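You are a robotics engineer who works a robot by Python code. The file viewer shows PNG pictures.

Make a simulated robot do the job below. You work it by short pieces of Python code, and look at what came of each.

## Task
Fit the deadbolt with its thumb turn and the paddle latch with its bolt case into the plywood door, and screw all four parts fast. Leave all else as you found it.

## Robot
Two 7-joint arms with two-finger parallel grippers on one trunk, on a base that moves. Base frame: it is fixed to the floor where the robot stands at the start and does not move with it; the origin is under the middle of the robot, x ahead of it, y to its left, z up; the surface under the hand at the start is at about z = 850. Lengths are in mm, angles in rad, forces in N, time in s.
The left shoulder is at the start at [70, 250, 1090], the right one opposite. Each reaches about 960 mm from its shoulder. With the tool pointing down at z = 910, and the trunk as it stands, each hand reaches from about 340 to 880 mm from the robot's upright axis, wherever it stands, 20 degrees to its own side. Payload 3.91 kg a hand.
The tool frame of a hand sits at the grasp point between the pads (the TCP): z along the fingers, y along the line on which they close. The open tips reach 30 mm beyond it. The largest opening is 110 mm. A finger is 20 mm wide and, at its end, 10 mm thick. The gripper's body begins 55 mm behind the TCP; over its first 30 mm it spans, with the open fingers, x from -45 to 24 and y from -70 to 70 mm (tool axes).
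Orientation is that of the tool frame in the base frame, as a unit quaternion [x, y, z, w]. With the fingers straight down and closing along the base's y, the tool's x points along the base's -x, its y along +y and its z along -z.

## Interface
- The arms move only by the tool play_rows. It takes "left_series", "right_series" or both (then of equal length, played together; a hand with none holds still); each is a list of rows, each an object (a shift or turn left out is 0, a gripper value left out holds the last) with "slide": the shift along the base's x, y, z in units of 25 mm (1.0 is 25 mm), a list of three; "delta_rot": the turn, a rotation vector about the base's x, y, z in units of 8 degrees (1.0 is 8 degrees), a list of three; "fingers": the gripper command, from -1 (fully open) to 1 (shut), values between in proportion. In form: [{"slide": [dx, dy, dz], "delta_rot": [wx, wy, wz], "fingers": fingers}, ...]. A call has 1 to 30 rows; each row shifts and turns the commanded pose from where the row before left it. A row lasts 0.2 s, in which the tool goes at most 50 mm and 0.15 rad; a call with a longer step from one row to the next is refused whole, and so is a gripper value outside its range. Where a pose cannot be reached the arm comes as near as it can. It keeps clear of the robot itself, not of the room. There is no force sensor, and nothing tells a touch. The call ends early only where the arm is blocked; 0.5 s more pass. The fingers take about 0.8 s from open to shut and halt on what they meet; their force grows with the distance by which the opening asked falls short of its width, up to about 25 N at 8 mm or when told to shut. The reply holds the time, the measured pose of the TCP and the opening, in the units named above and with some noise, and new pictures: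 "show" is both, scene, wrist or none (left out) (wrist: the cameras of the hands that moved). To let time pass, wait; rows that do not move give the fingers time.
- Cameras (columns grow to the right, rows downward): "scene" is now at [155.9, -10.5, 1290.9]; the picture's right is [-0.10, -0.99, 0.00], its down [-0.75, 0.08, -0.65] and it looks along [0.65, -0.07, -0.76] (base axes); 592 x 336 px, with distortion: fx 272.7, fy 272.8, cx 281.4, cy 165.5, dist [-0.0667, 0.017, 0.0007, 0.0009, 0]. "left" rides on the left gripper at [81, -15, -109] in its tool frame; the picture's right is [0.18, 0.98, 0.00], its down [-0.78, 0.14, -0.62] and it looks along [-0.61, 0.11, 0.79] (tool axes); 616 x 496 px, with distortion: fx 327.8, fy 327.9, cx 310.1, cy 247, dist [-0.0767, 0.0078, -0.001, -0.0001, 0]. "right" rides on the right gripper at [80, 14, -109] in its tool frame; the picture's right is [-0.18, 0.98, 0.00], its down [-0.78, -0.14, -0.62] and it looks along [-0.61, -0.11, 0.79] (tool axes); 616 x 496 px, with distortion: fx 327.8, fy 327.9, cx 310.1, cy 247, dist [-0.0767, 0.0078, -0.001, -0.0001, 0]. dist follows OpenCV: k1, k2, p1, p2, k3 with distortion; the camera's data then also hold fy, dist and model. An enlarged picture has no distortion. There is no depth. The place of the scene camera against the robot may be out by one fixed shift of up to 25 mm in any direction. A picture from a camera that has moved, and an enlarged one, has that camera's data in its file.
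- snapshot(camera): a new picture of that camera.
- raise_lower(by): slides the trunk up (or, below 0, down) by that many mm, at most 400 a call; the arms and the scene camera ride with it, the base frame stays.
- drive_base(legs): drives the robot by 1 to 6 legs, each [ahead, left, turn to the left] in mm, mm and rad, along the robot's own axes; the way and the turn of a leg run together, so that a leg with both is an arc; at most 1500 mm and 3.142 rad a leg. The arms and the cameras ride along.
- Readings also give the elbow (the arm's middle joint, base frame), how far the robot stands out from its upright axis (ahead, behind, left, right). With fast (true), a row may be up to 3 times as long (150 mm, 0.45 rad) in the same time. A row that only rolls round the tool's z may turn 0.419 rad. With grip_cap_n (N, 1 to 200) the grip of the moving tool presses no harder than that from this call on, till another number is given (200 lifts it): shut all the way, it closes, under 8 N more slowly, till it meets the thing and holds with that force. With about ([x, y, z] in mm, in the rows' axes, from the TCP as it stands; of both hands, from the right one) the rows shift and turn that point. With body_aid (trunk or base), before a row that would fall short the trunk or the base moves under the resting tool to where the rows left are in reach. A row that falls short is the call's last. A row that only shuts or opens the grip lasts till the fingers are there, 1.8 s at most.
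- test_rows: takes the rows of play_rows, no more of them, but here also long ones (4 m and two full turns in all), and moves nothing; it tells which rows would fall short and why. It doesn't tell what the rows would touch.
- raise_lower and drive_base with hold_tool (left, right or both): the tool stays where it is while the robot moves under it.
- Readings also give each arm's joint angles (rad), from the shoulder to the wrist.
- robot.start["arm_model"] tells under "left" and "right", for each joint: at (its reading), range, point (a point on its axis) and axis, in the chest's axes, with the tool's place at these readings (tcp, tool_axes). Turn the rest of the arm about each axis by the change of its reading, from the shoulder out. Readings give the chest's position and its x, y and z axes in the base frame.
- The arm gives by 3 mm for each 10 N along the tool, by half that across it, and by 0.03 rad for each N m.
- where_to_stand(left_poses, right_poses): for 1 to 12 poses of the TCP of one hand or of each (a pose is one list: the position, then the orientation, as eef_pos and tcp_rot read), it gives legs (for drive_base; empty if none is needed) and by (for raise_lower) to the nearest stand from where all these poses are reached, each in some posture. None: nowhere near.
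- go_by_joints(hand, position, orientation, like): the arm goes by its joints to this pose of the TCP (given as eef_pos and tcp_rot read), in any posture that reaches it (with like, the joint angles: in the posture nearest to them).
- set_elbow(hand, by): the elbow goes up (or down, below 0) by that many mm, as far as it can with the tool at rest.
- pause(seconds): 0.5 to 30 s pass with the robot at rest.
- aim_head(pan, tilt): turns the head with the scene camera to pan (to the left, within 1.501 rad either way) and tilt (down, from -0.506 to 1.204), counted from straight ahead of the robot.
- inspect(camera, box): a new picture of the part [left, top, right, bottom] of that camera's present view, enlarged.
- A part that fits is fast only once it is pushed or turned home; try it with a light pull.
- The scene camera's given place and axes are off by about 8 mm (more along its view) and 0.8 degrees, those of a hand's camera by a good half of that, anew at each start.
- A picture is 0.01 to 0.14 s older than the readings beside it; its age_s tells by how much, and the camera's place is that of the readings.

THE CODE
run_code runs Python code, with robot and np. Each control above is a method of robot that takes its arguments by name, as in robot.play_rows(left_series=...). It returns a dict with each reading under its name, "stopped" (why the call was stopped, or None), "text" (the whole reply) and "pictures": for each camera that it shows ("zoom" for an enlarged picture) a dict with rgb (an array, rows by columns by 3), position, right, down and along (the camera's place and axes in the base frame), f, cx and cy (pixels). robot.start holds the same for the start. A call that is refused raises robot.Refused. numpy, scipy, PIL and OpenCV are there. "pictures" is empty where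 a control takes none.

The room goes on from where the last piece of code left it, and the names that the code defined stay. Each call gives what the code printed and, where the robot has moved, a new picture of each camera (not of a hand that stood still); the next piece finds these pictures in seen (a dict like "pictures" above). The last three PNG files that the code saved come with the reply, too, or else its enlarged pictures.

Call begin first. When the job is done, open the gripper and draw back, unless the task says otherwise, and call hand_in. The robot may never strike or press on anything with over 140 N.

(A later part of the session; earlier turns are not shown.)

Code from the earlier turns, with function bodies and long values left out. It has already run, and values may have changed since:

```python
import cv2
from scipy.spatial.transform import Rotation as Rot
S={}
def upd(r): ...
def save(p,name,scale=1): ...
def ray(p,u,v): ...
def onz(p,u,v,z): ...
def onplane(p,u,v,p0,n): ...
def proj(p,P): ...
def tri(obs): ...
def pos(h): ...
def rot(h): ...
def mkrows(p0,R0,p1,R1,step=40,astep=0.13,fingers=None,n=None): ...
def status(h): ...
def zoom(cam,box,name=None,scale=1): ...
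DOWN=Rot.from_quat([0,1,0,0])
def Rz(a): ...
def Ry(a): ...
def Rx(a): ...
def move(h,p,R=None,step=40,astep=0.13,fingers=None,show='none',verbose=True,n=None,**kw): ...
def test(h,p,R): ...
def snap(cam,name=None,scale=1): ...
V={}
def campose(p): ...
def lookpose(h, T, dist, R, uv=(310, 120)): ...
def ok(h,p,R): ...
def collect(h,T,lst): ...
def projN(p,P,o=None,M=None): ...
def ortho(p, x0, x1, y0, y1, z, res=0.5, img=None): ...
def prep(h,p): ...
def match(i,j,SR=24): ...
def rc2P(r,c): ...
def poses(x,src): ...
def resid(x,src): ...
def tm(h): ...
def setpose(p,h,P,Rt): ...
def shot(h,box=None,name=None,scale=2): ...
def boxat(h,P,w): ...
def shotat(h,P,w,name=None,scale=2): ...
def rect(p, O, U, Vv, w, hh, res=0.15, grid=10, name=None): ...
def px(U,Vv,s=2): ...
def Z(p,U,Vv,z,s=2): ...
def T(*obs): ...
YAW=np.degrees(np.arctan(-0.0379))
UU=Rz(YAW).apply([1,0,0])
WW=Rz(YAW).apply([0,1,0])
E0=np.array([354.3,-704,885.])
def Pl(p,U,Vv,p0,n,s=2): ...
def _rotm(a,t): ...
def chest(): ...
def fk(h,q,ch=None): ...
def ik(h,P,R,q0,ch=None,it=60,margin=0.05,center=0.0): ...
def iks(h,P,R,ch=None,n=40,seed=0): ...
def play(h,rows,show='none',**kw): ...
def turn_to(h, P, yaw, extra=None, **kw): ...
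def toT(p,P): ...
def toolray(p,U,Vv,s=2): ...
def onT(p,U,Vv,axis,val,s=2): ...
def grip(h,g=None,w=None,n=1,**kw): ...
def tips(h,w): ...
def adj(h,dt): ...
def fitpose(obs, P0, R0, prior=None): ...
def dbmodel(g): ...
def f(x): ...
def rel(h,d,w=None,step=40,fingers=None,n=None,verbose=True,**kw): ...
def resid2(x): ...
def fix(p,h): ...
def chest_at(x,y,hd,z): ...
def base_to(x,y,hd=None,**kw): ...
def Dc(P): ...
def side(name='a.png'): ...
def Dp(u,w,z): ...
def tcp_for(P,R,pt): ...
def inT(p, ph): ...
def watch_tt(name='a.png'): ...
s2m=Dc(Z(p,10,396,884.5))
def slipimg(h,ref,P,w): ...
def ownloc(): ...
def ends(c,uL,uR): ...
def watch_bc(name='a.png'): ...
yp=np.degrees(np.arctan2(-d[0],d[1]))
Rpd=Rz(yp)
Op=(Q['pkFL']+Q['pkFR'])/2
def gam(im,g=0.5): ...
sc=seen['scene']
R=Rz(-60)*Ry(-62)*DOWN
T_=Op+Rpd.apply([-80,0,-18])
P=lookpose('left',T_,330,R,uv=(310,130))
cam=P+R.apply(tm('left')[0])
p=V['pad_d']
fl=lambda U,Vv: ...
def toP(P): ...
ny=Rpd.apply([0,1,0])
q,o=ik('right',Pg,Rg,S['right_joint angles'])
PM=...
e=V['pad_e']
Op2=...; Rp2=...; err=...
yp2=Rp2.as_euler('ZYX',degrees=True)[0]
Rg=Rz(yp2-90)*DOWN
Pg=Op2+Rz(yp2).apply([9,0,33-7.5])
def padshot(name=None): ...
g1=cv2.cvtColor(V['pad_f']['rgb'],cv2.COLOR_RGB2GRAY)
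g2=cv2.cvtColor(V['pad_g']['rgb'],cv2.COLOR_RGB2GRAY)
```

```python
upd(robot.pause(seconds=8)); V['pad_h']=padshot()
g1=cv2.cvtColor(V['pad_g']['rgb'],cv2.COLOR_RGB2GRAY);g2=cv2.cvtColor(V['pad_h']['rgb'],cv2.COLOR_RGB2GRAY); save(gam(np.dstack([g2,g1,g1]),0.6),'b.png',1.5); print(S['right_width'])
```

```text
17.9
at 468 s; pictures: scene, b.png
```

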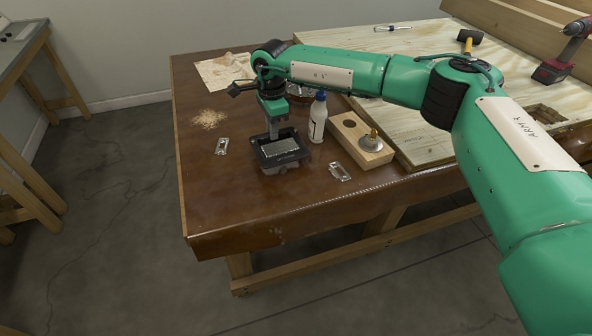

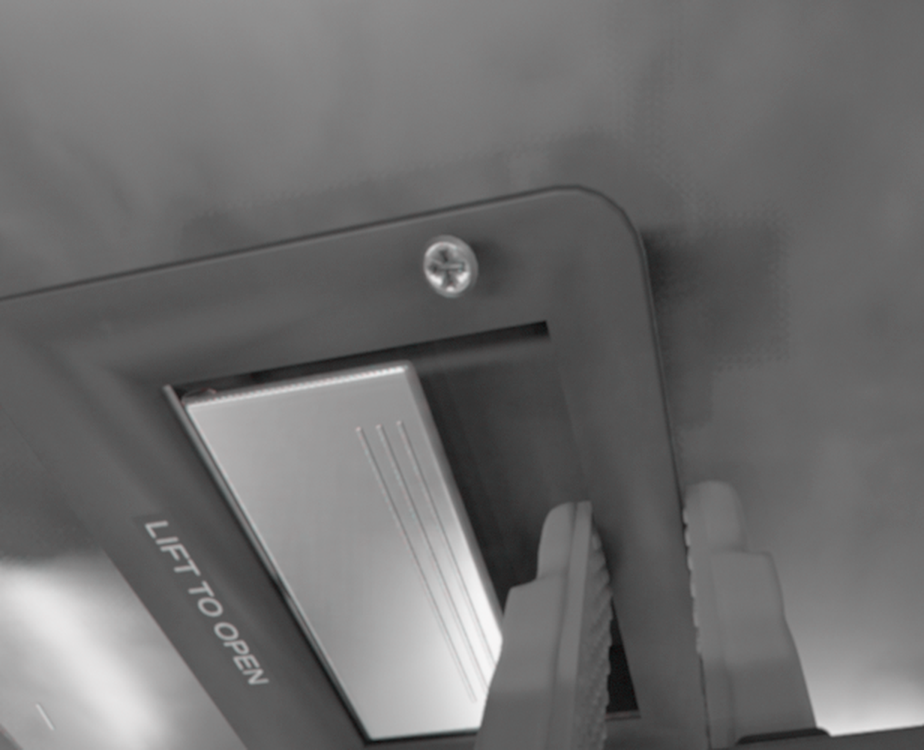

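```python
def smooth(h,d,w=None,vmax=14,amax=0.05,**kw):
    d=np.array(d,float); wv=np.zeros(3) if w is None else w.as_rotvec()
    n=int(np.ceil(max(np.linalg.norm(d)/vmax,np.linalg.norm(wv)/amax)*1.5))+2
    k=int(np.ceil(n/28))
    for j in range(k):
        m=int(np.ceil(n/k))+(1 if k>1 else 0); s=np.sin(np.pi*(np.arange(m)+0.5)/m)**0.8; s/=s.sum()*k
        r=play(h,[{'slide':list(d*a/25),'delta_rot':list(wv*a/np.radians(8))} for a in s],**kw)
    print(h,'at',pos(h),'w',S[h+'_width']); return r
def smove(h,P,R=None,**kw): return smooth(h,np.array(P)-pos(h),None if R is None else R*rot(h).inv(),**kw)
smooth('right',[0,0,200]); smove('right',[500,20,1130])
TT=pos('right')+[-50,0,-45]
Rl=Rz(-80)*Ry(-78)*DOWN; Pl_=lookpose('left',TT,400,Rl,uv=(310,130)); print(Pl_,ok('left',Pl_,Rl))
move('left',[370,380,1130],Rz(-70)*Ry(-30)*DOWN); move('left',Pl_,Rl); upd(robot.pause(seconds=0.5))
V['pad_i']=shotat('left',TT,170); V['pad_i_r']=padshot()
save(gam(V['pad_i']['rgb'],0.6),'a.png',2)
```

```text
right at [ 598.1   -1.4 1115.6] w 17.8
right at [ 499.7   20.4 1130.5] w 17.8
[ 394.77  288.53 1099.18] (True, 'every row is in reach')
left at [ 368.5  379.9 1129.2] err [-1.5 -0.1 -0.8] rot err [ 0.16  0.29 -0.17] w 110.0
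left at [ 395.3  286.  1099.1] err [ 0.53 -2.53 -0.08] rot err [-0.24 -0.05  0.15] w 110.0
at 482 s; pictures: scene, right, left, a.png
```

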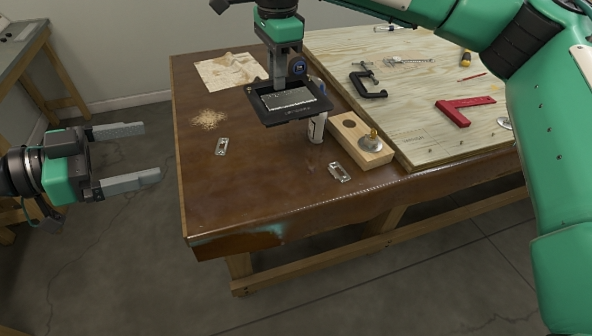

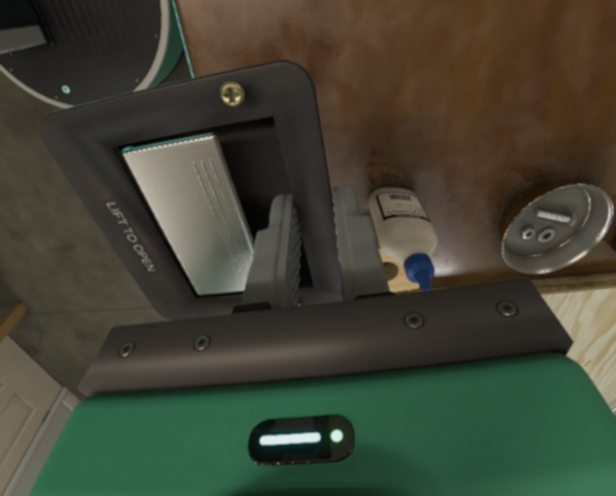

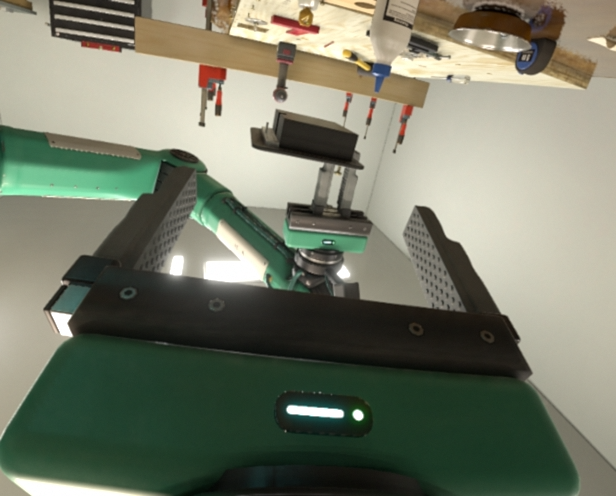

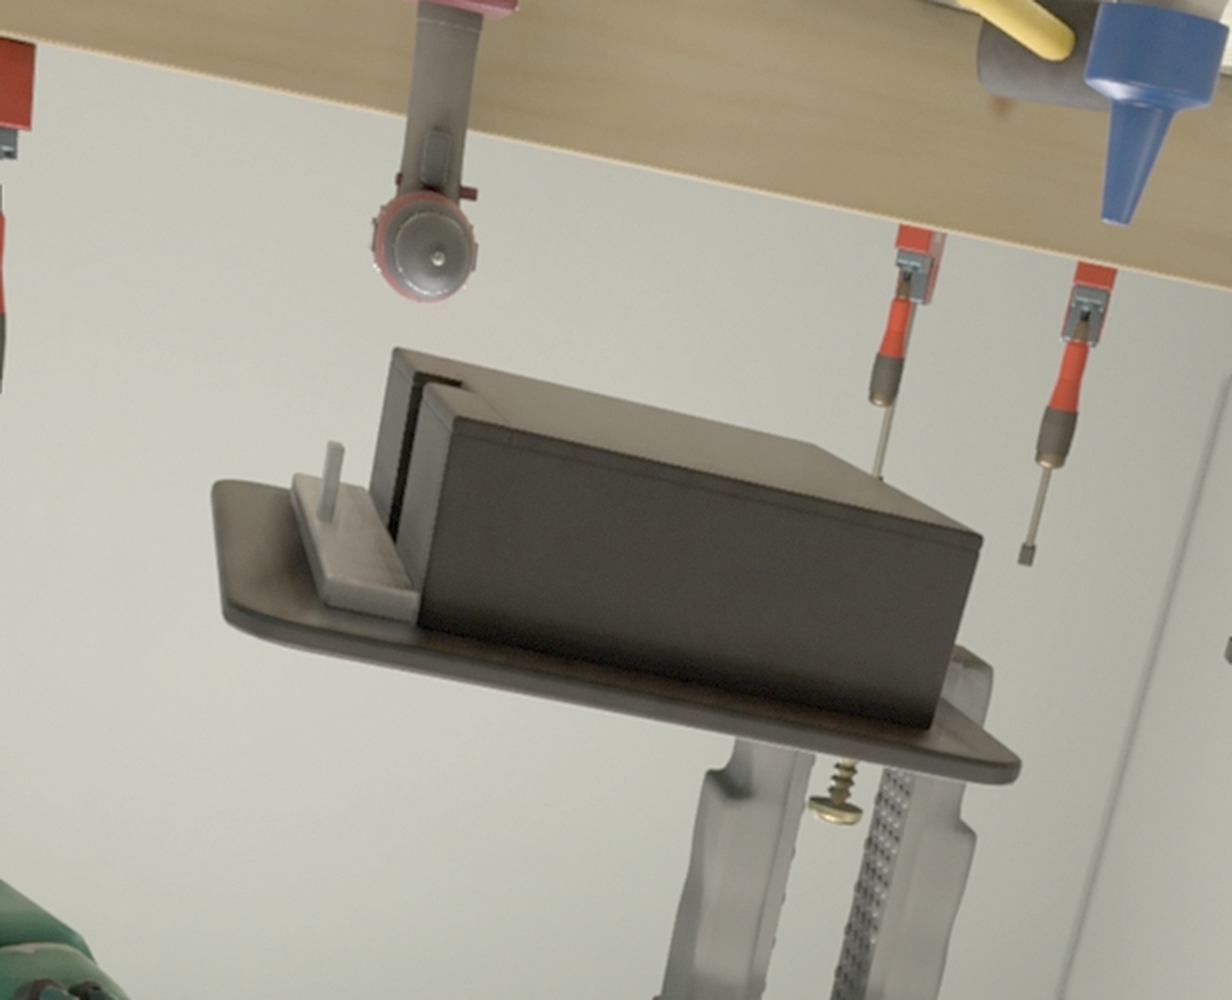

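```python
smooth('right',[0,0,0],Rz(-85),amax=0.1); upd(robot.pause(seconds=0.5))
TT=pos('right')+[0,50,-45]
V['pad_j']=shotat('left',TT,200); V['pad_j_r']=padshot()
save(gam(V['pad_j']['rgb'],0.6),'a.png',2); save(gam(V['pad_j_r']['rgb'],0.6),'b.png',2)
smooth('right',[0,0,0],Rz(85),amax=0.1)
```

```text
right at [ 498.9   19.5 1130.4] w 17.8
right at [ 498.6   19.9 1130.2] w 17.8
at 495 s; pictures: scene, a.png, b.png
```

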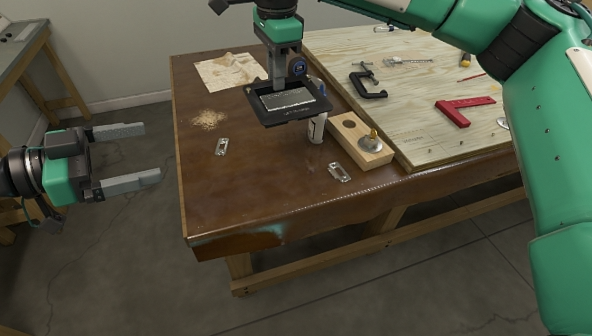

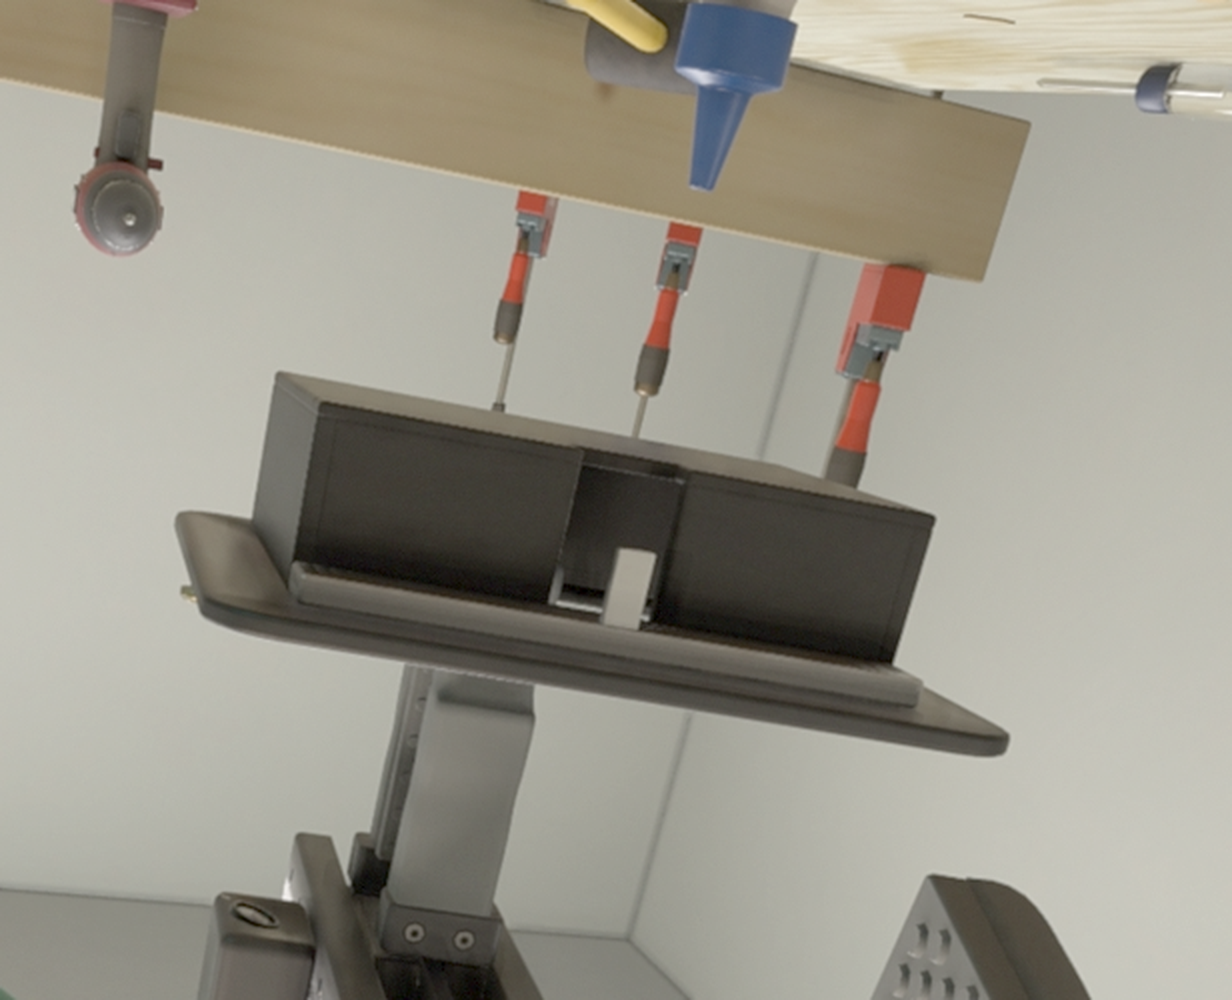

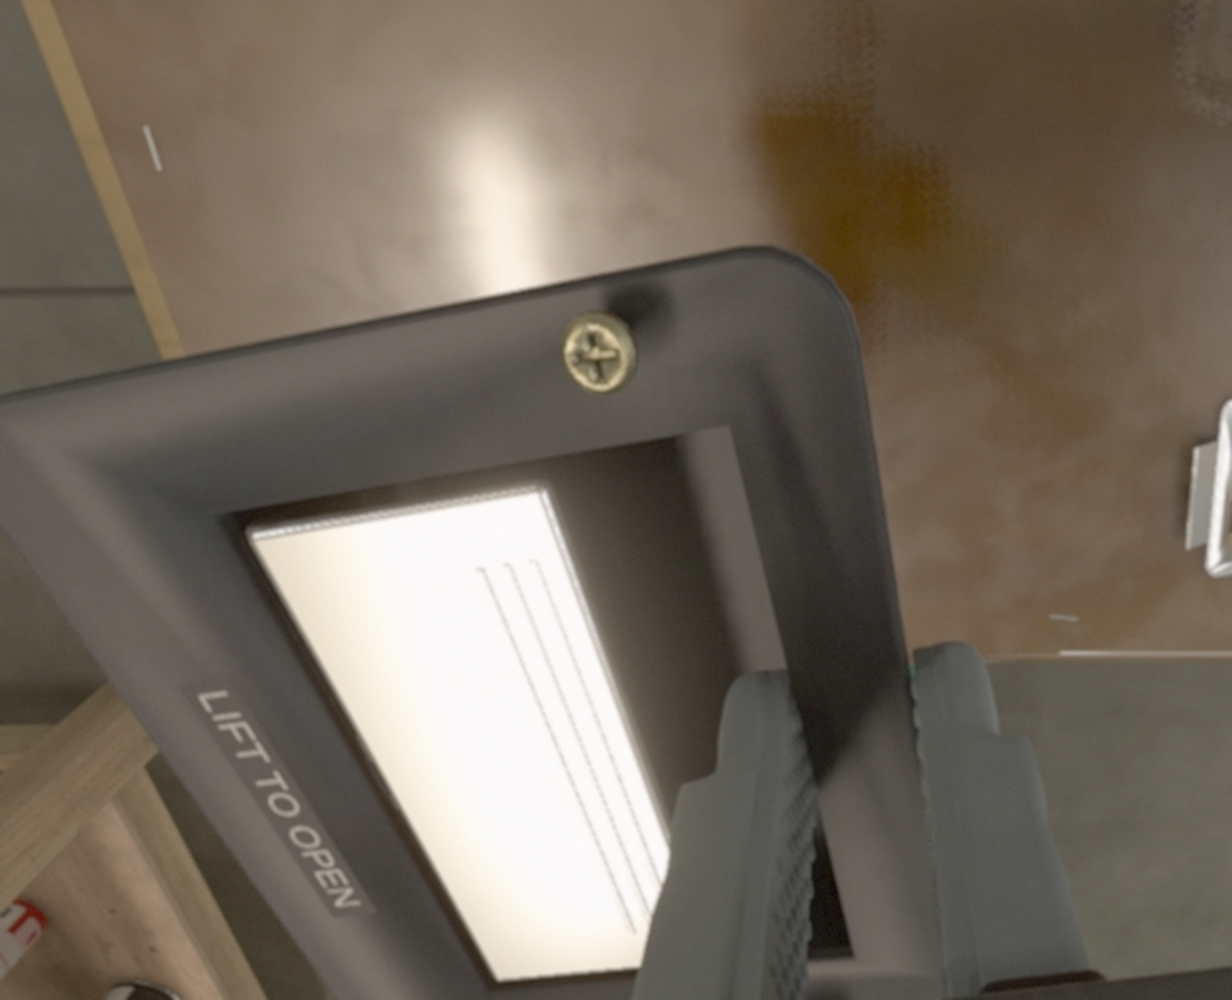

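```python
i_,j_=inT(V['pad_i'],V['pad_i_r']),inT(V['pad_j'],V['pad_j_r']); Q={}
for n,(ua,va,ub,vb) in dict(FL=(455,419,319,404),FR=(395,348,935,517),BL=(984,537,278,372),BR=(812,444,776,465),armL=(330,442,619,548),ledL=(324,579,296,570),ledR=(293,476,922,679)).items():
    Q[n],e=T((i_,ua,va),(j_,ub,vb)); print(n,Q[n],e)
ex=(Q['BL']+Q['BR']-Q['FL']-Q['FR'])/2; ey=(Q['FL']+Q['BL']-Q['FR']-Q['BR'])/2; print(np.linalg.norm(ex),np.linalg.norm(ey))
ex/=np.linalg.norm(ex); ey/=np.linalg.norm(ey); RPT=Rot.from_matrix(np.column_stack([ex,ey,np.cross(ex,ey)]))
CB=np.mean([Q[k] for k in('FL','FR','BL','BR')],0); print(CB,(Rz(-90)*DOWN*RPT).as_euler('ZYX',degrees=True))
for n in Q: print(n,RPT.inv().apply(Q[n]-CB))
move('left',[330,420,1150],Rz(-60)*Ry(-30)*DOWN)
```

```text
FL [-51.02 -73.15  53.45] [3.99, 3.99]
FR [ 46.05 -95.57  62.96] [3.28, 3.28]
BL [-48.7   30.55  48.95] [3.36, 3.36]
BR [ 40.61 -31.73  60.44] [2.88, 2.88]
armL [ -3.91 -98.88  46.99] [0.02, 0.02]
ledL [-51.25 -92.04  25.96] [8.19, 8.19]
ledR [  45.85 -108.31   41.9 ] [5.19, 5.19]
83.85924718447832 102.89796012408108
[ -3.26 -42.48  56.45] [ 11.68  -1.16 174.26]
FL [-39.64  40.73   0.28]
FR [-42.13 -59.32  -0.28]
BL [62.45 59.61 -0.28]
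BR [ 19.32 -41.02   0.28]
armL [-55.17  -9.67 -11.6 ]
ledL [-57.63  39.94 -27.8 ]
ledR [-54.22 -59.55 -21.71]
left at [ 330.2  425.  1149.7] err [ 0.2  5.  -0.3] rot err [0.44 0.07 0.23] w 110.0
at 497 s; pictures: scene, left
```

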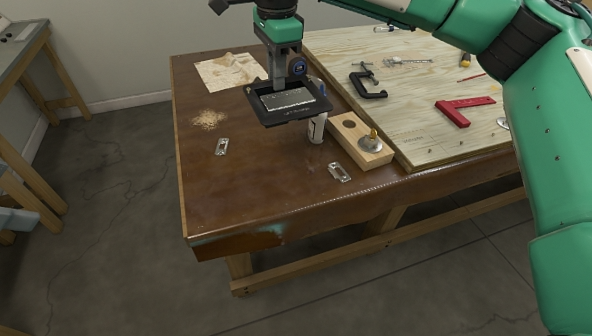

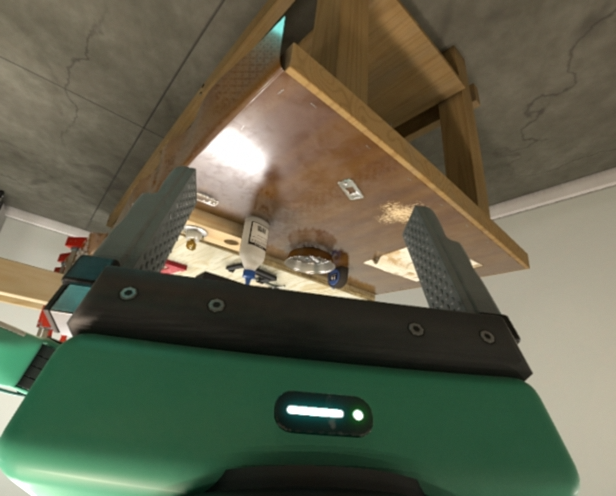

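```python
Q={}
for n,(ua,va,ub,vb) in dict(FR=(395,348,319,404),FL=(455,419,935,517),BR=(812,444,278,372),BL=(984,537,776,465),armL=(331,441,657,552),ledR=(293,476,296,570),ledL=(324,579,922,679)).items():
    Q[n],e=T((i_,ua,va),(j_,ub,vb)); print(n,Q[n],e)
ex=(Q['BL']+Q['BR']-Q['FL']-Q['FR'])/2; ey=(Q['FL']+Q['BL']-Q['FR']-Q['BR'])/2; print(np.linalg.norm(ex),np.linalg.norm(ey))
ex/=np.linalg.norm(ex); ey/=np.linalg.norm(ey); RPT=Rot.from_matrix(np.column_stack([ex,ey,np.cross(ex,ey)]))
CB=np.mean([Q[k] for k in('FL','FR','BL','BR')],0); print(CB,(Rz(-90)*DOWN*RPT).as_euler('ZYX',degrees=True))
for n in Q: print(n,RPT.inv().apply(Q[n]-CB))
```

```text
FR [-52.88 -85.78  58.99] [0.34, 0.34]
FL [ 50.61 -86.04  58.79] [0.03, 0.03]
BR [-52.47  -6.12  55.8 ] [0.38, 0.38]
BL [50.22 -4.97 55.44] [0.16, 0.16]
armL [  2.11 -99.22  47.63] [0.17, 0.17]
ledR [ -53.62 -101.01   35.19] [0.56, 0.56]
ledL [  50.28 -101.34   34.87] [0.56, 0.56]
80.43428334253977 103.08891661242508
[ -1.13 -45.73  57.26] [-0.12 -2.33  0.15]
FR [-39.98 -51.84   0.03]
FL [-40.45  51.65  -0.03]
BR [ 39.74 -51.25  -0.03]
BL [40.69 51.44  0.03]
armL [-53.06   3.16  11.78]
ledR [-54.23 -52.54  24.43]
ledL [-54.76  51.36  24.5 ]
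at 497 s; pictures: none, as the robot has not moved
```

```python
base_to(-130,-440)
p=padshot(); g1=cv2.cvtColor(V['pad_j_r']['rgb'],cv2.COLOR_RGB2GRAY);g2=cv2.cvtColor(p['rgb'],cv2.COLOR_RGB2GRAY); save(gam(np.dstack([g2,g1,g1]),0.6),'b.png',1.5)
Rpp=Rz(YAW)*RPT.inv(); CUT=Dp(72.3,-171.2,885)
Ph=tcp_for(CUT+[0,0,25],Rpp,CB); print(Ph,ok('right',Ph,Rpp),S['right_elbow'])
upd(robot.aim_head(pan=-0.6,tilt=0.8))
```

```text
base [-127.5, -431.9, 0.001] chest [-122.6, -430.5, 1176.9]
[ 468.1  -878.26  965.34] (True, 'every row is in reach') [259.5, -915.5, 1246.5]
at 502 s; pictures: scene, right, left, b.png
```

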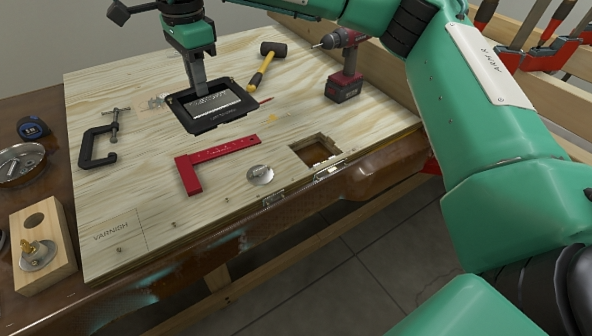

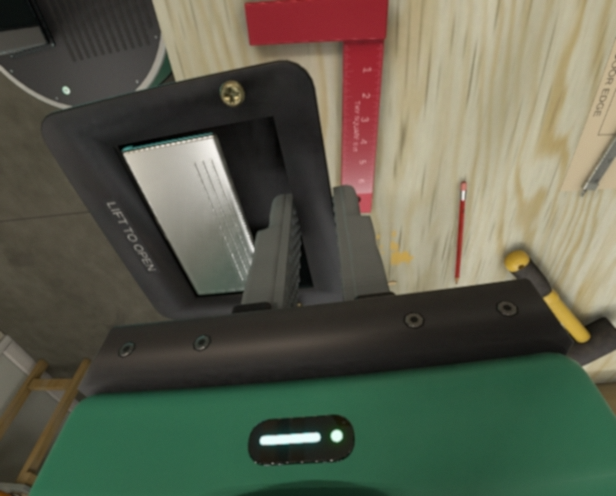

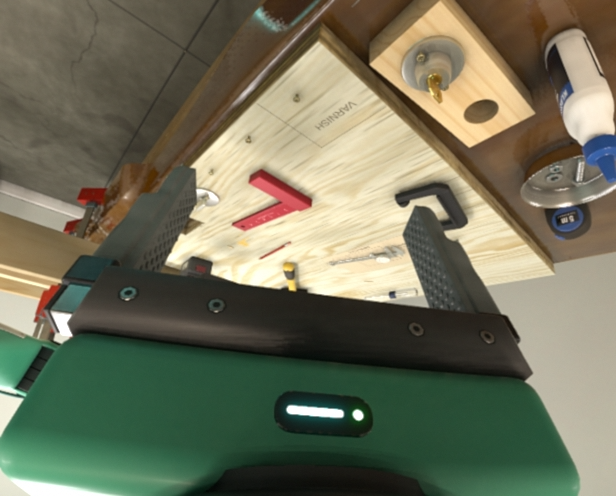

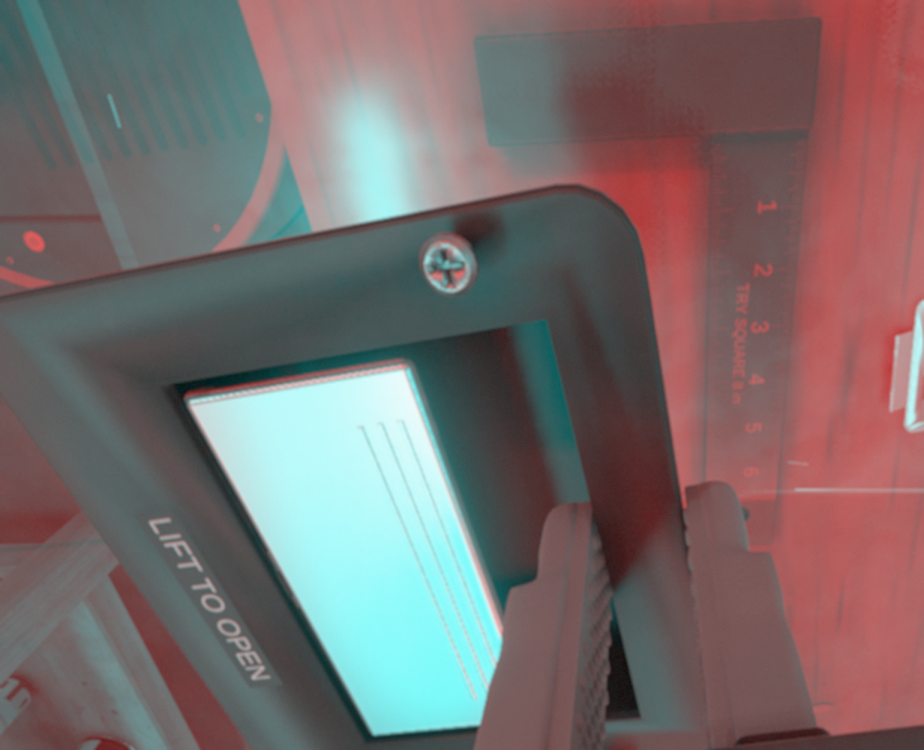

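```python
smove('right',Ph+[0,0,70],Rpp,vmax=20); print(S['right_elbow']); smove('right',Ph-[0,0,15],Rpp); print(S['right_elbow'])
Rl=Rz(-62)*Ry(-60)*DOWN; Pl_=lookpose('left',CUT+[-20,30,8],330,Rl,uv=(310,130)); print(Pl_,Pl_+Rl.apply(tm('left')[0]),ok('left',Pl_,Rl))
move('left',Pl_+[-30,100,100],Rz(-62)*Ry(-45)*DOWN); move('left',Pl_,Rl); upd(robot.pause(seconds=0.5))
l=V['pin_a']=shotat('left',CUT+[0,0,15],200); V['pin_a_r']=padshot(); save(gam(l['rgb'],0.7),'a.png',2)
```

```text
right at [ 470.2 -879.4 1033.6] w 17.8
[136.6, -1032.1, 1192.9]
right at [ 467.1 -878.1  950.1] w 17.8
[134.9, -1032.4, 1172.1]
[ 308.83 -683.88  976.22] [ 229.91 -566.31  959.77] (True, 'every row is in reach')
left at [ 278.2 -581.8 1075.3] err [-0.63  2.08 -0.92] rot err [0.04 0.11 0.06] w 110.0
left at [ 307.9 -685.2  975.9] err [-0.93 -1.32 -0.32] rot err [ 0.15 -0.16 -0.01] w 110.0
at 514 s; pictures: scene, right, left, a.png
```

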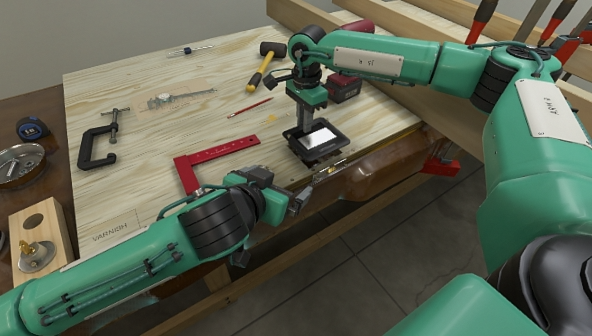

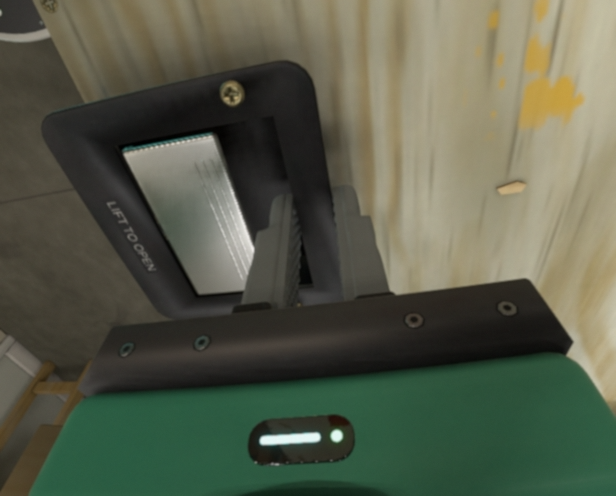

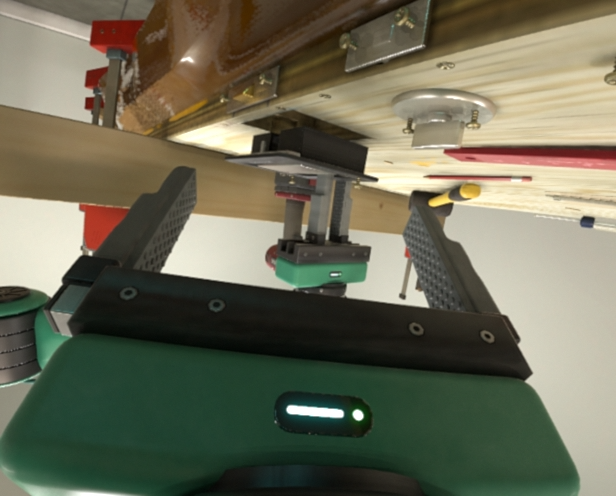

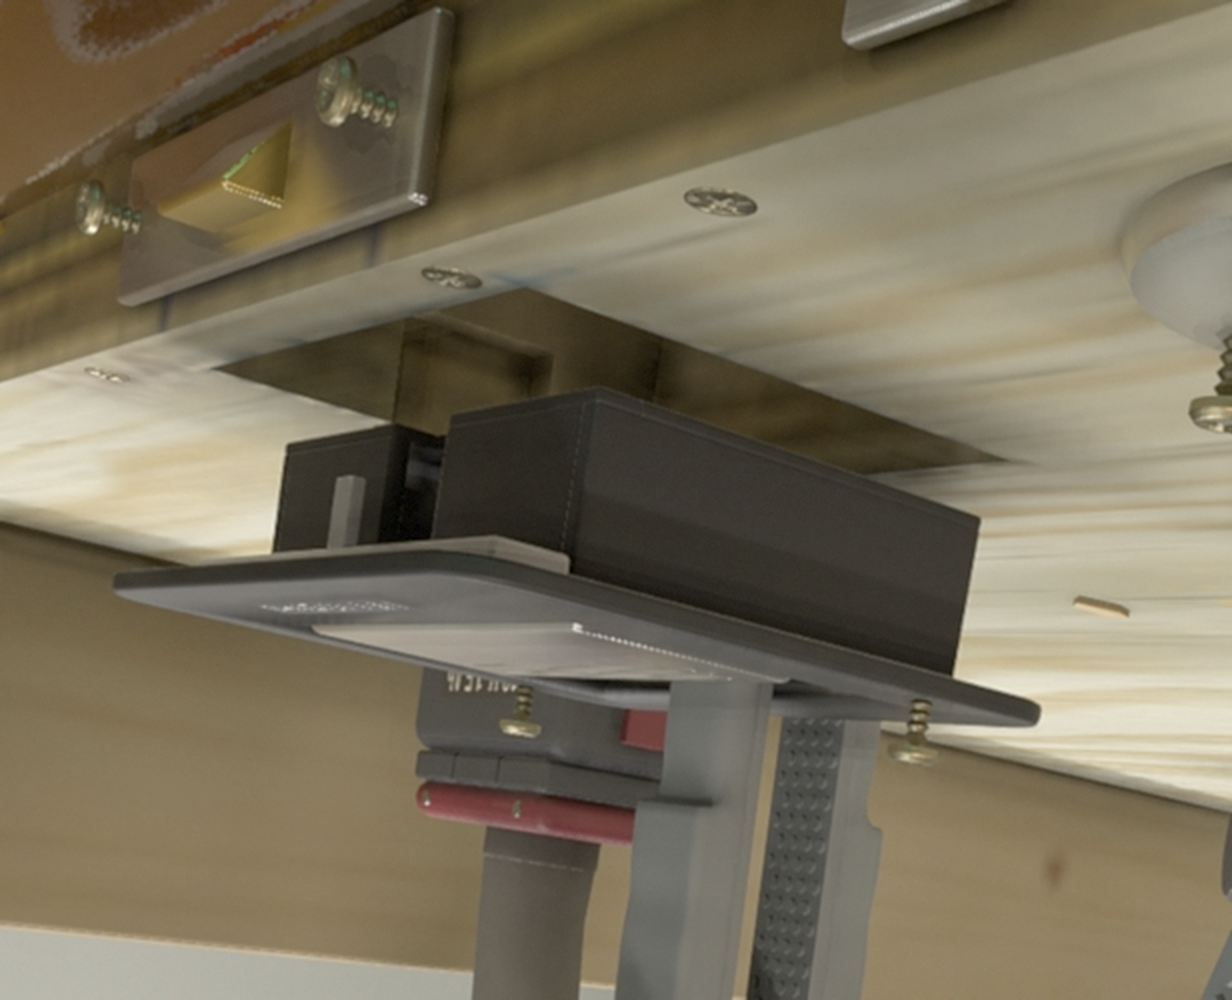

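```python
l=V['pin_a']; r_=V['pin_a_r']
# door landmarks in door coordinates, from the view straight above (cut_r), scaled to the door's top
p=V['cut_a']; CM={n:Dc(Z(p,u,v,884.5)) for n,(u,v) in dict(NR=(139,291),NL=(981,151),FL=(971,803),FR=(346,884),s3=(925,86)).items()}; print(CM)
Pd,Rd,err=fitpose([(l,CM[k]-[0,0,885],*uv) for k,uv in dict(NL=(521,289),FL=(1013,461),NR=(214,368),s3=(452,277)).items()],E0,Rz(YAW),prior=np.array([.3,.3,.3,5,5,5])); print('door shift',Dc(Pd),err)
HM=dict(FR=(-40.25,-51.7,0),FL=(-40.25,51.7,0),BL=(40.25,51.7,0),ledL=(-54.5,52,24.5),armL=(-53.06,3.1,11.8),sL=(26.6,60.9,43.3),sR=(26.6,-60.9,43.3))
C0=r_['tcp']+r_['Rt'].apply(CB); R0=r_['Rt']*RPT; print('kin',Dc(C0),(R0*Rz(-YAW)).as_rotvec(degrees=True))
Pp,Rp_,err=fitpose([(l,HM[k],*uv) for k,uv in dict(FL=(598,388),FR=(287,445),BL=(981,519),ledL=(499,536),armL=(356,476)).items()],C0,R0,prior=np.array([.3,.3,.3,.5,.5,.5])); print('paddle',Dc(Pp),(Rp_*Rz(-YAW)).as_rotvec(degrees=True),err)
cc=np.mean([CM[k] for k in('NR','NL','FL','FR')],0); print('cut centre',cc,'rel',Rd.inv().apply(Pp-Pd)-[cc[0]+7.1,cc[1],0])
r1=shotat('right',Dp(*CM['s3']),103); r2=shotat('right',Dp(*s2m),103); r3=shotat('right',Dp(60,-25,895),130)
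save(np.hstack([rect(r1,Dp(*CM['s3']),-WW,UU,24,24,res=0.05,grid=2),rect(r2,Dp(*s2m),-WW,UU,24,24,res=0.05,grid=2)]),'a.png')
sc=seen['scene']; u,v=proj(sc,CUT+[0,0,10]); V['pin_s']=zoom('scene',[u-50,v-28,u+50,v+29]); save(gam(V['pin_s']['rgb'],0.7),'b.png',2)
```

```text
{'NR': array([  16.88, -224.48,  884.5 ]), 'NL': array([  16.91, -116.34,  884.5 ]), 'FL': array([ 114.84, -116.38,  884.5 ]), 'FR': array([ 114.62, -224.49,  884.5 ]), 's3': array([   8.92, -123.16,  884.5 ])}
door shift [ -2.58   0.72 885.19] 2.278278632596084
kin [  70.25 -171.95  895.22] [-0.17 -0.09 -0.04]
paddle [  71.71 -171.32  894.08] [-0.57 -0.15 -0.43] 1.5512870604343334
cut centre [  65.81 -170.42  884.5 ] rel [ 0.97 -1.78  9.07]
at 514 s; pictures: a.png, b.png
```

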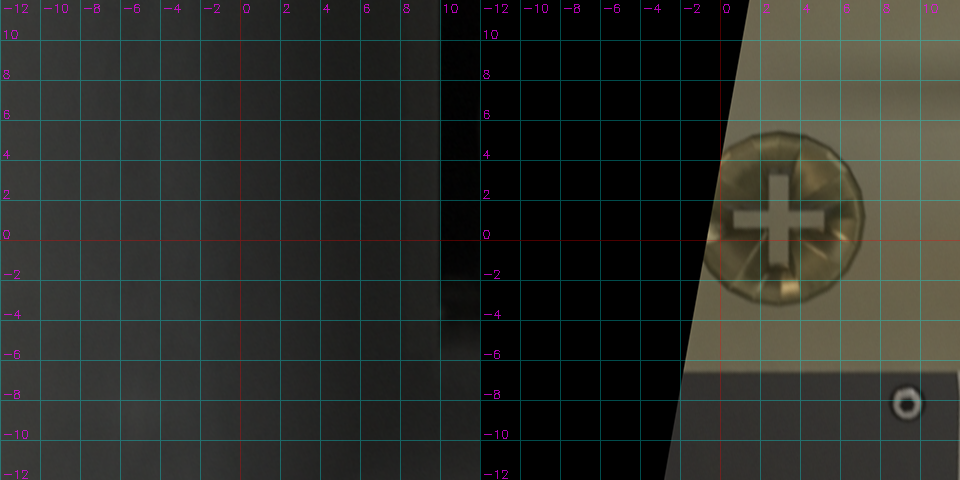

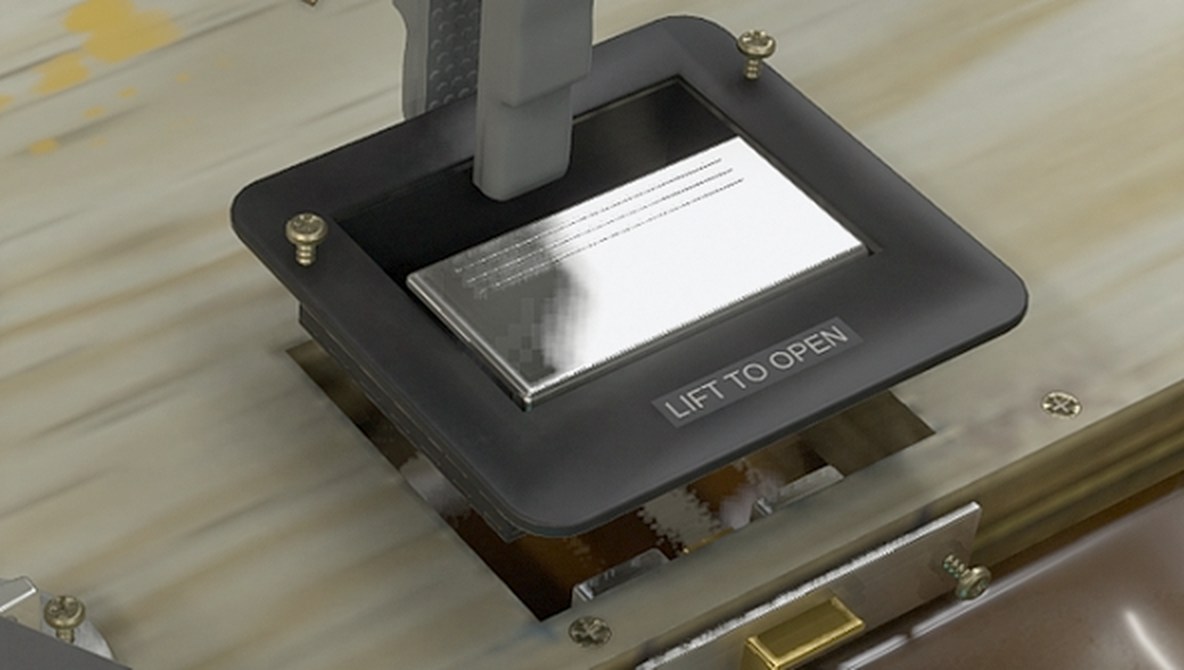

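```python
def register(p,pts,prior):
    # returns the picture with its camera moved so that the door points match
    Pd,Rd,err=fitpose([(p,np.array(m)-[60,-170,885],*uv) for m,uv in pts],Dp(60,-170,885),Rz(YAW),prior=np.array(prior))
    Rc=Rz(YAW)*Rd.inv(); q=dict(p); q['position']=Dp(60,-170,885)+Rc.apply(p['position']-Pd)
    for k in ('right','down','along'): q[k]=Rc.apply(p[k])
    print('reg',Dc(Pd)-[60,-170,885],np.degrees(Rc.as_rotvec()),round(err,2)); return q
lr=register(l,[(CM[k],uv) for k,uv in dict(NL=(521,289),FL=(1013,461),NR=(214,368),s3=(452,277)).items()],[.3,.3,.3,3,3,3])
sr=register(V['pin_s'],[(CM[k],uv) for k,uv in dict(NL=(543,620),FL=(285,350),NR=(935,431),s3=(590,631)).items()],[.02,.02,.02,.5,.5,.5])
for n,a_,b_ in (('BL',(981,519),(298,322)),('FL',(598,388),(510,545)),('sL',(912,757),(306,226)),('sR',(520,733),(756,42))):
    X,e=T((lr,*a_),(sr,*b_)); print(n,Dc(X),'centre',Dc(X)-HM[n],e)
```

```text
reg [-2.14  0.94 -0.03] [-0.11 -0.06 -0.27] 1.97
reg [-15.52  13.14  17.6 ] [-0.19  0.76 -0.1 ] 0.66
BL [ 111.78 -117.67  894.74] centre [  71.53 -169.37  894.74] [0.17, 0.17]
FL [  31.45 -117.39  893.95] centre [  71.7  -169.09  893.95] [0.41, 0.41]
sL [  97.69 -109.05  936.58] centre [  71.09 -169.95  893.28] [0.22, 0.22]
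sR [  96.57 -229.16  937.98] centre [  69.97 -168.26  894.68] [0.03, 0.03]
at 514 s; pictures: none, as the robot has not moved
```

```python
def watch_pad(n1='a.png',n2='b.png'):
    r_=padshot(); l=shotat('left',CUT+[0,0,15],200); print('kin',Dc(r_['tcp']+r_['Rt'].apply(CB)),(r_['Rt']*RPT*Rz(-YAW)).as_rotvec(degrees=True))
    g1=cv2.cvtColor(V['pin_a_r']['rgb'],cv2.COLOR_RGB2GRAY);g2=cv2.cvtColor(r_['rgb'],cv2.COLOR_RGB2GRAY)
    save(np.hstack([gam(l['rgb'],0.7)[::-1,::-1],gam(np.dstack([g2,g1,g1]),0.6)]),n1,1.3)
    s_=zoom('scene',[u-50,v-28,u+50,v+29]); save(gam(s_['rgb'],0.7),n2,1.6); return l,s_
rel('right',UU*1.5-WW*1.2+[0,0,-6],step=3); rel('right',[0,0,-9],step=1.5); l,s_=watch_pad()
```

```text
right at [ 467.9 -879.9  944.7] w 17.8
right at [ 468.3 -879.7  935.8] w 17.8
kin [  72.58 -173.23  880.48] [-0.19 -0.13 -0.01]
at 518 s; pictures: scene, right, a.png, b.png
```

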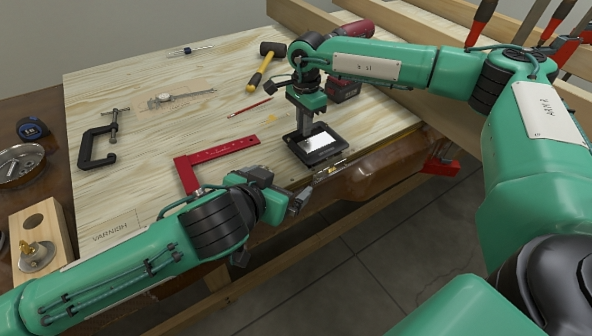

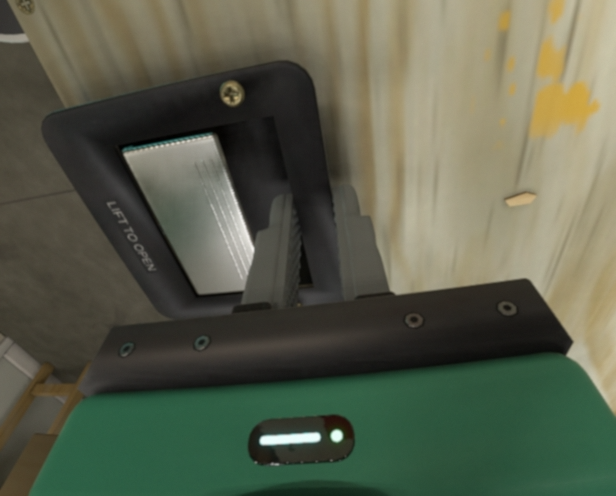

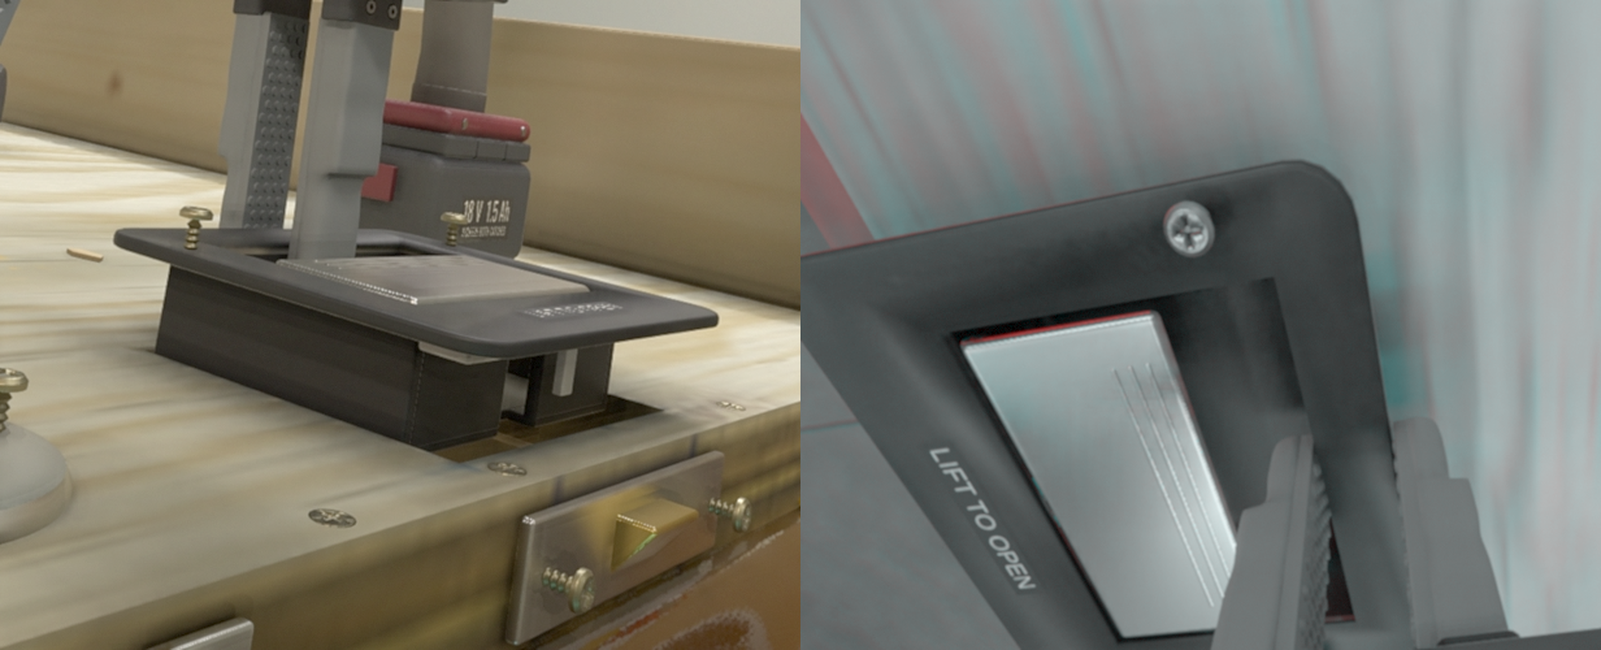

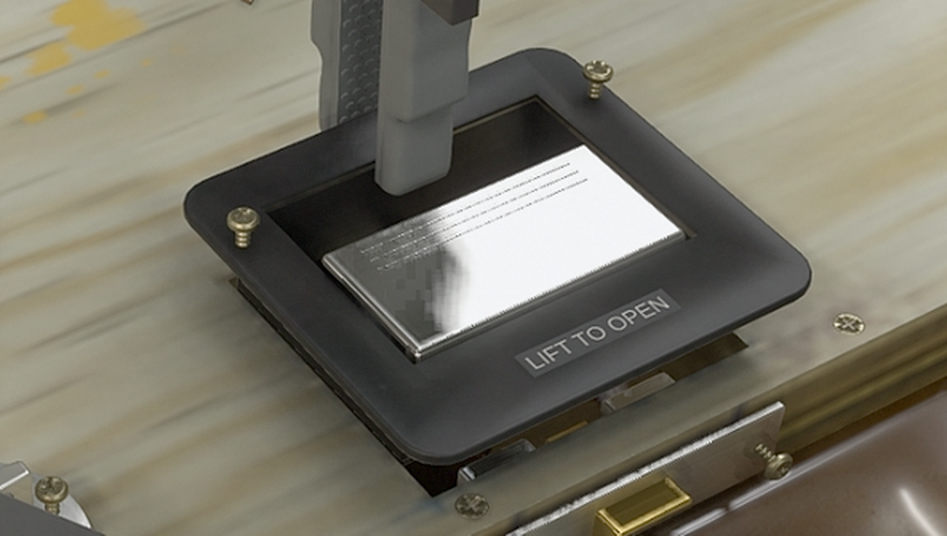

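```python
rel('right',[0,0,-18.5],step=2); l,s_=watch_pad()
```

```text
right at [ 468.  -879.8  917.5] w 17.8
kin [  72.02 -172.41  861.94] [-0.17 -0.09 -0.04]
at 521 s; pictures: scene, right, a.png, b.png
```

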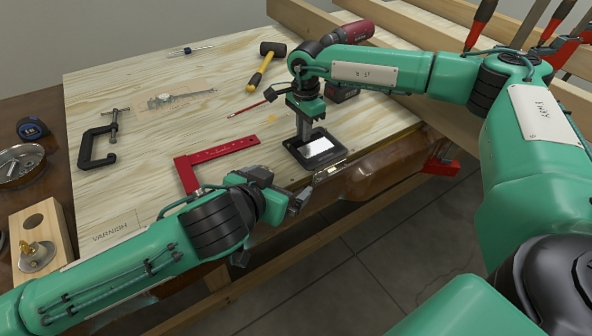

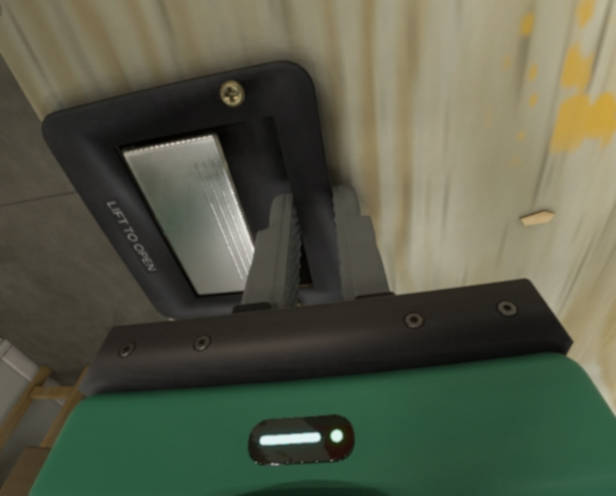

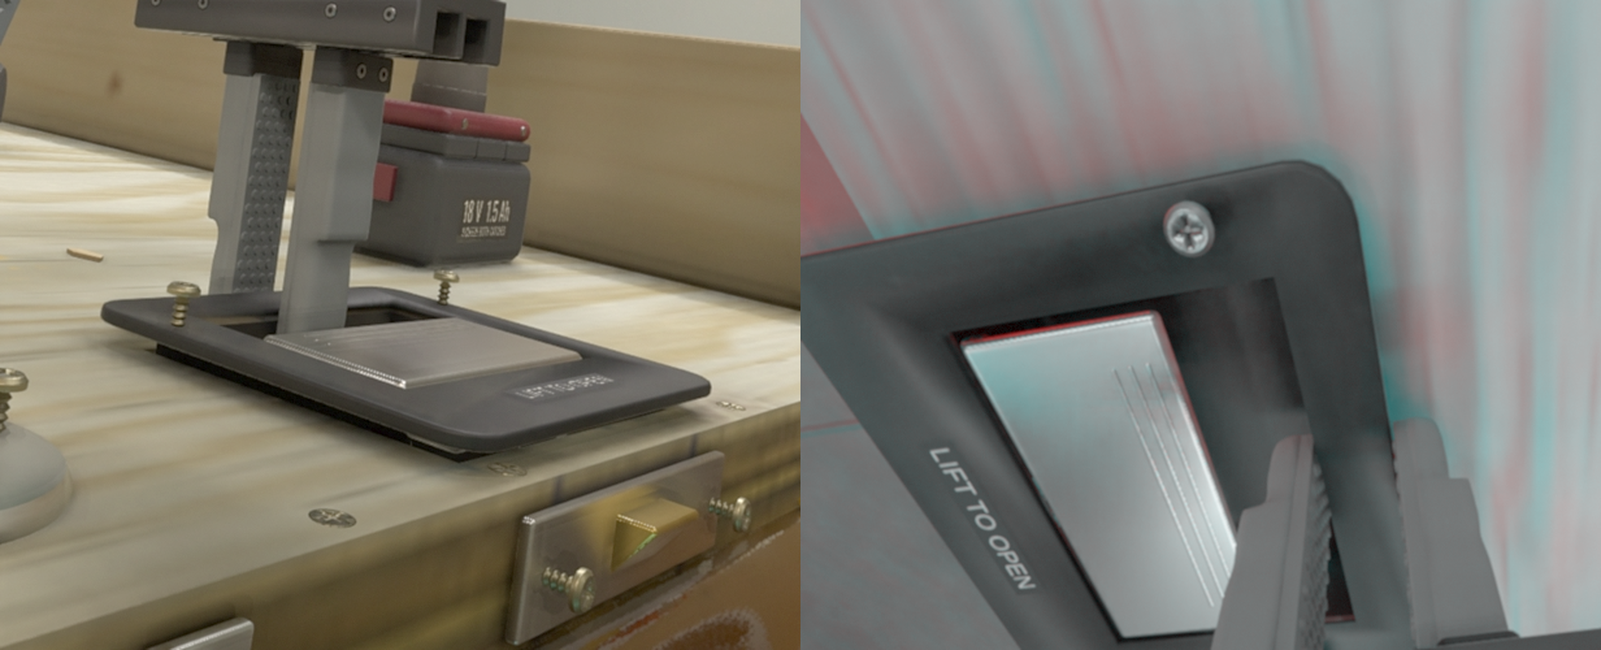

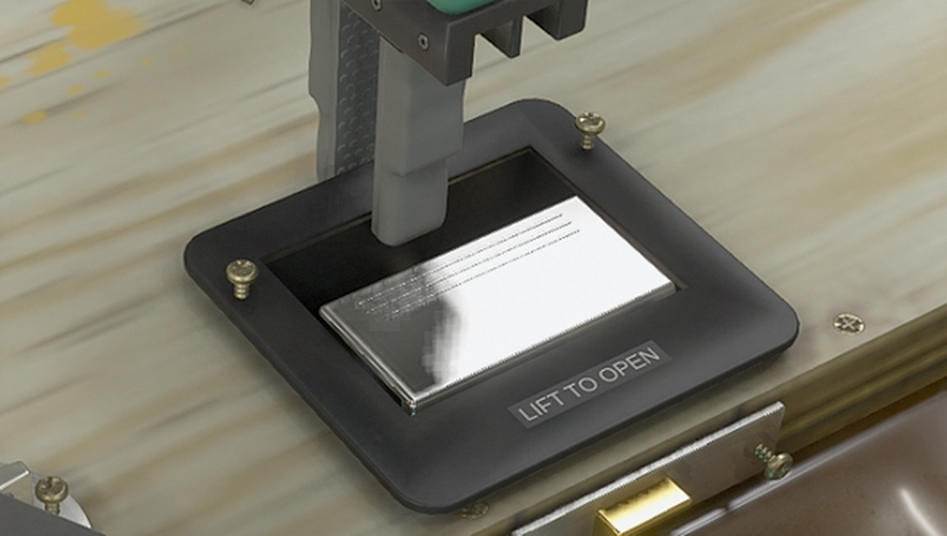

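```python
w=Rot.from_rotvec(WW*np.radians(-2)); piv=rot('right').apply([0,0,28])
rel('right',piv-w.apply(piv)+[0,0,-0.5],w,n=3)
grip('right',w=23,n=3); l,s_=watch_pad()
```

```text
right at [ 466.2 -879.9  916.2] w 17.8
right width 22.8
kin [  72.89 -172.79  858.62] [-0.22 -2.03 -0.05]
at 523 s; pictures: scene, right, a.png, b.png
```

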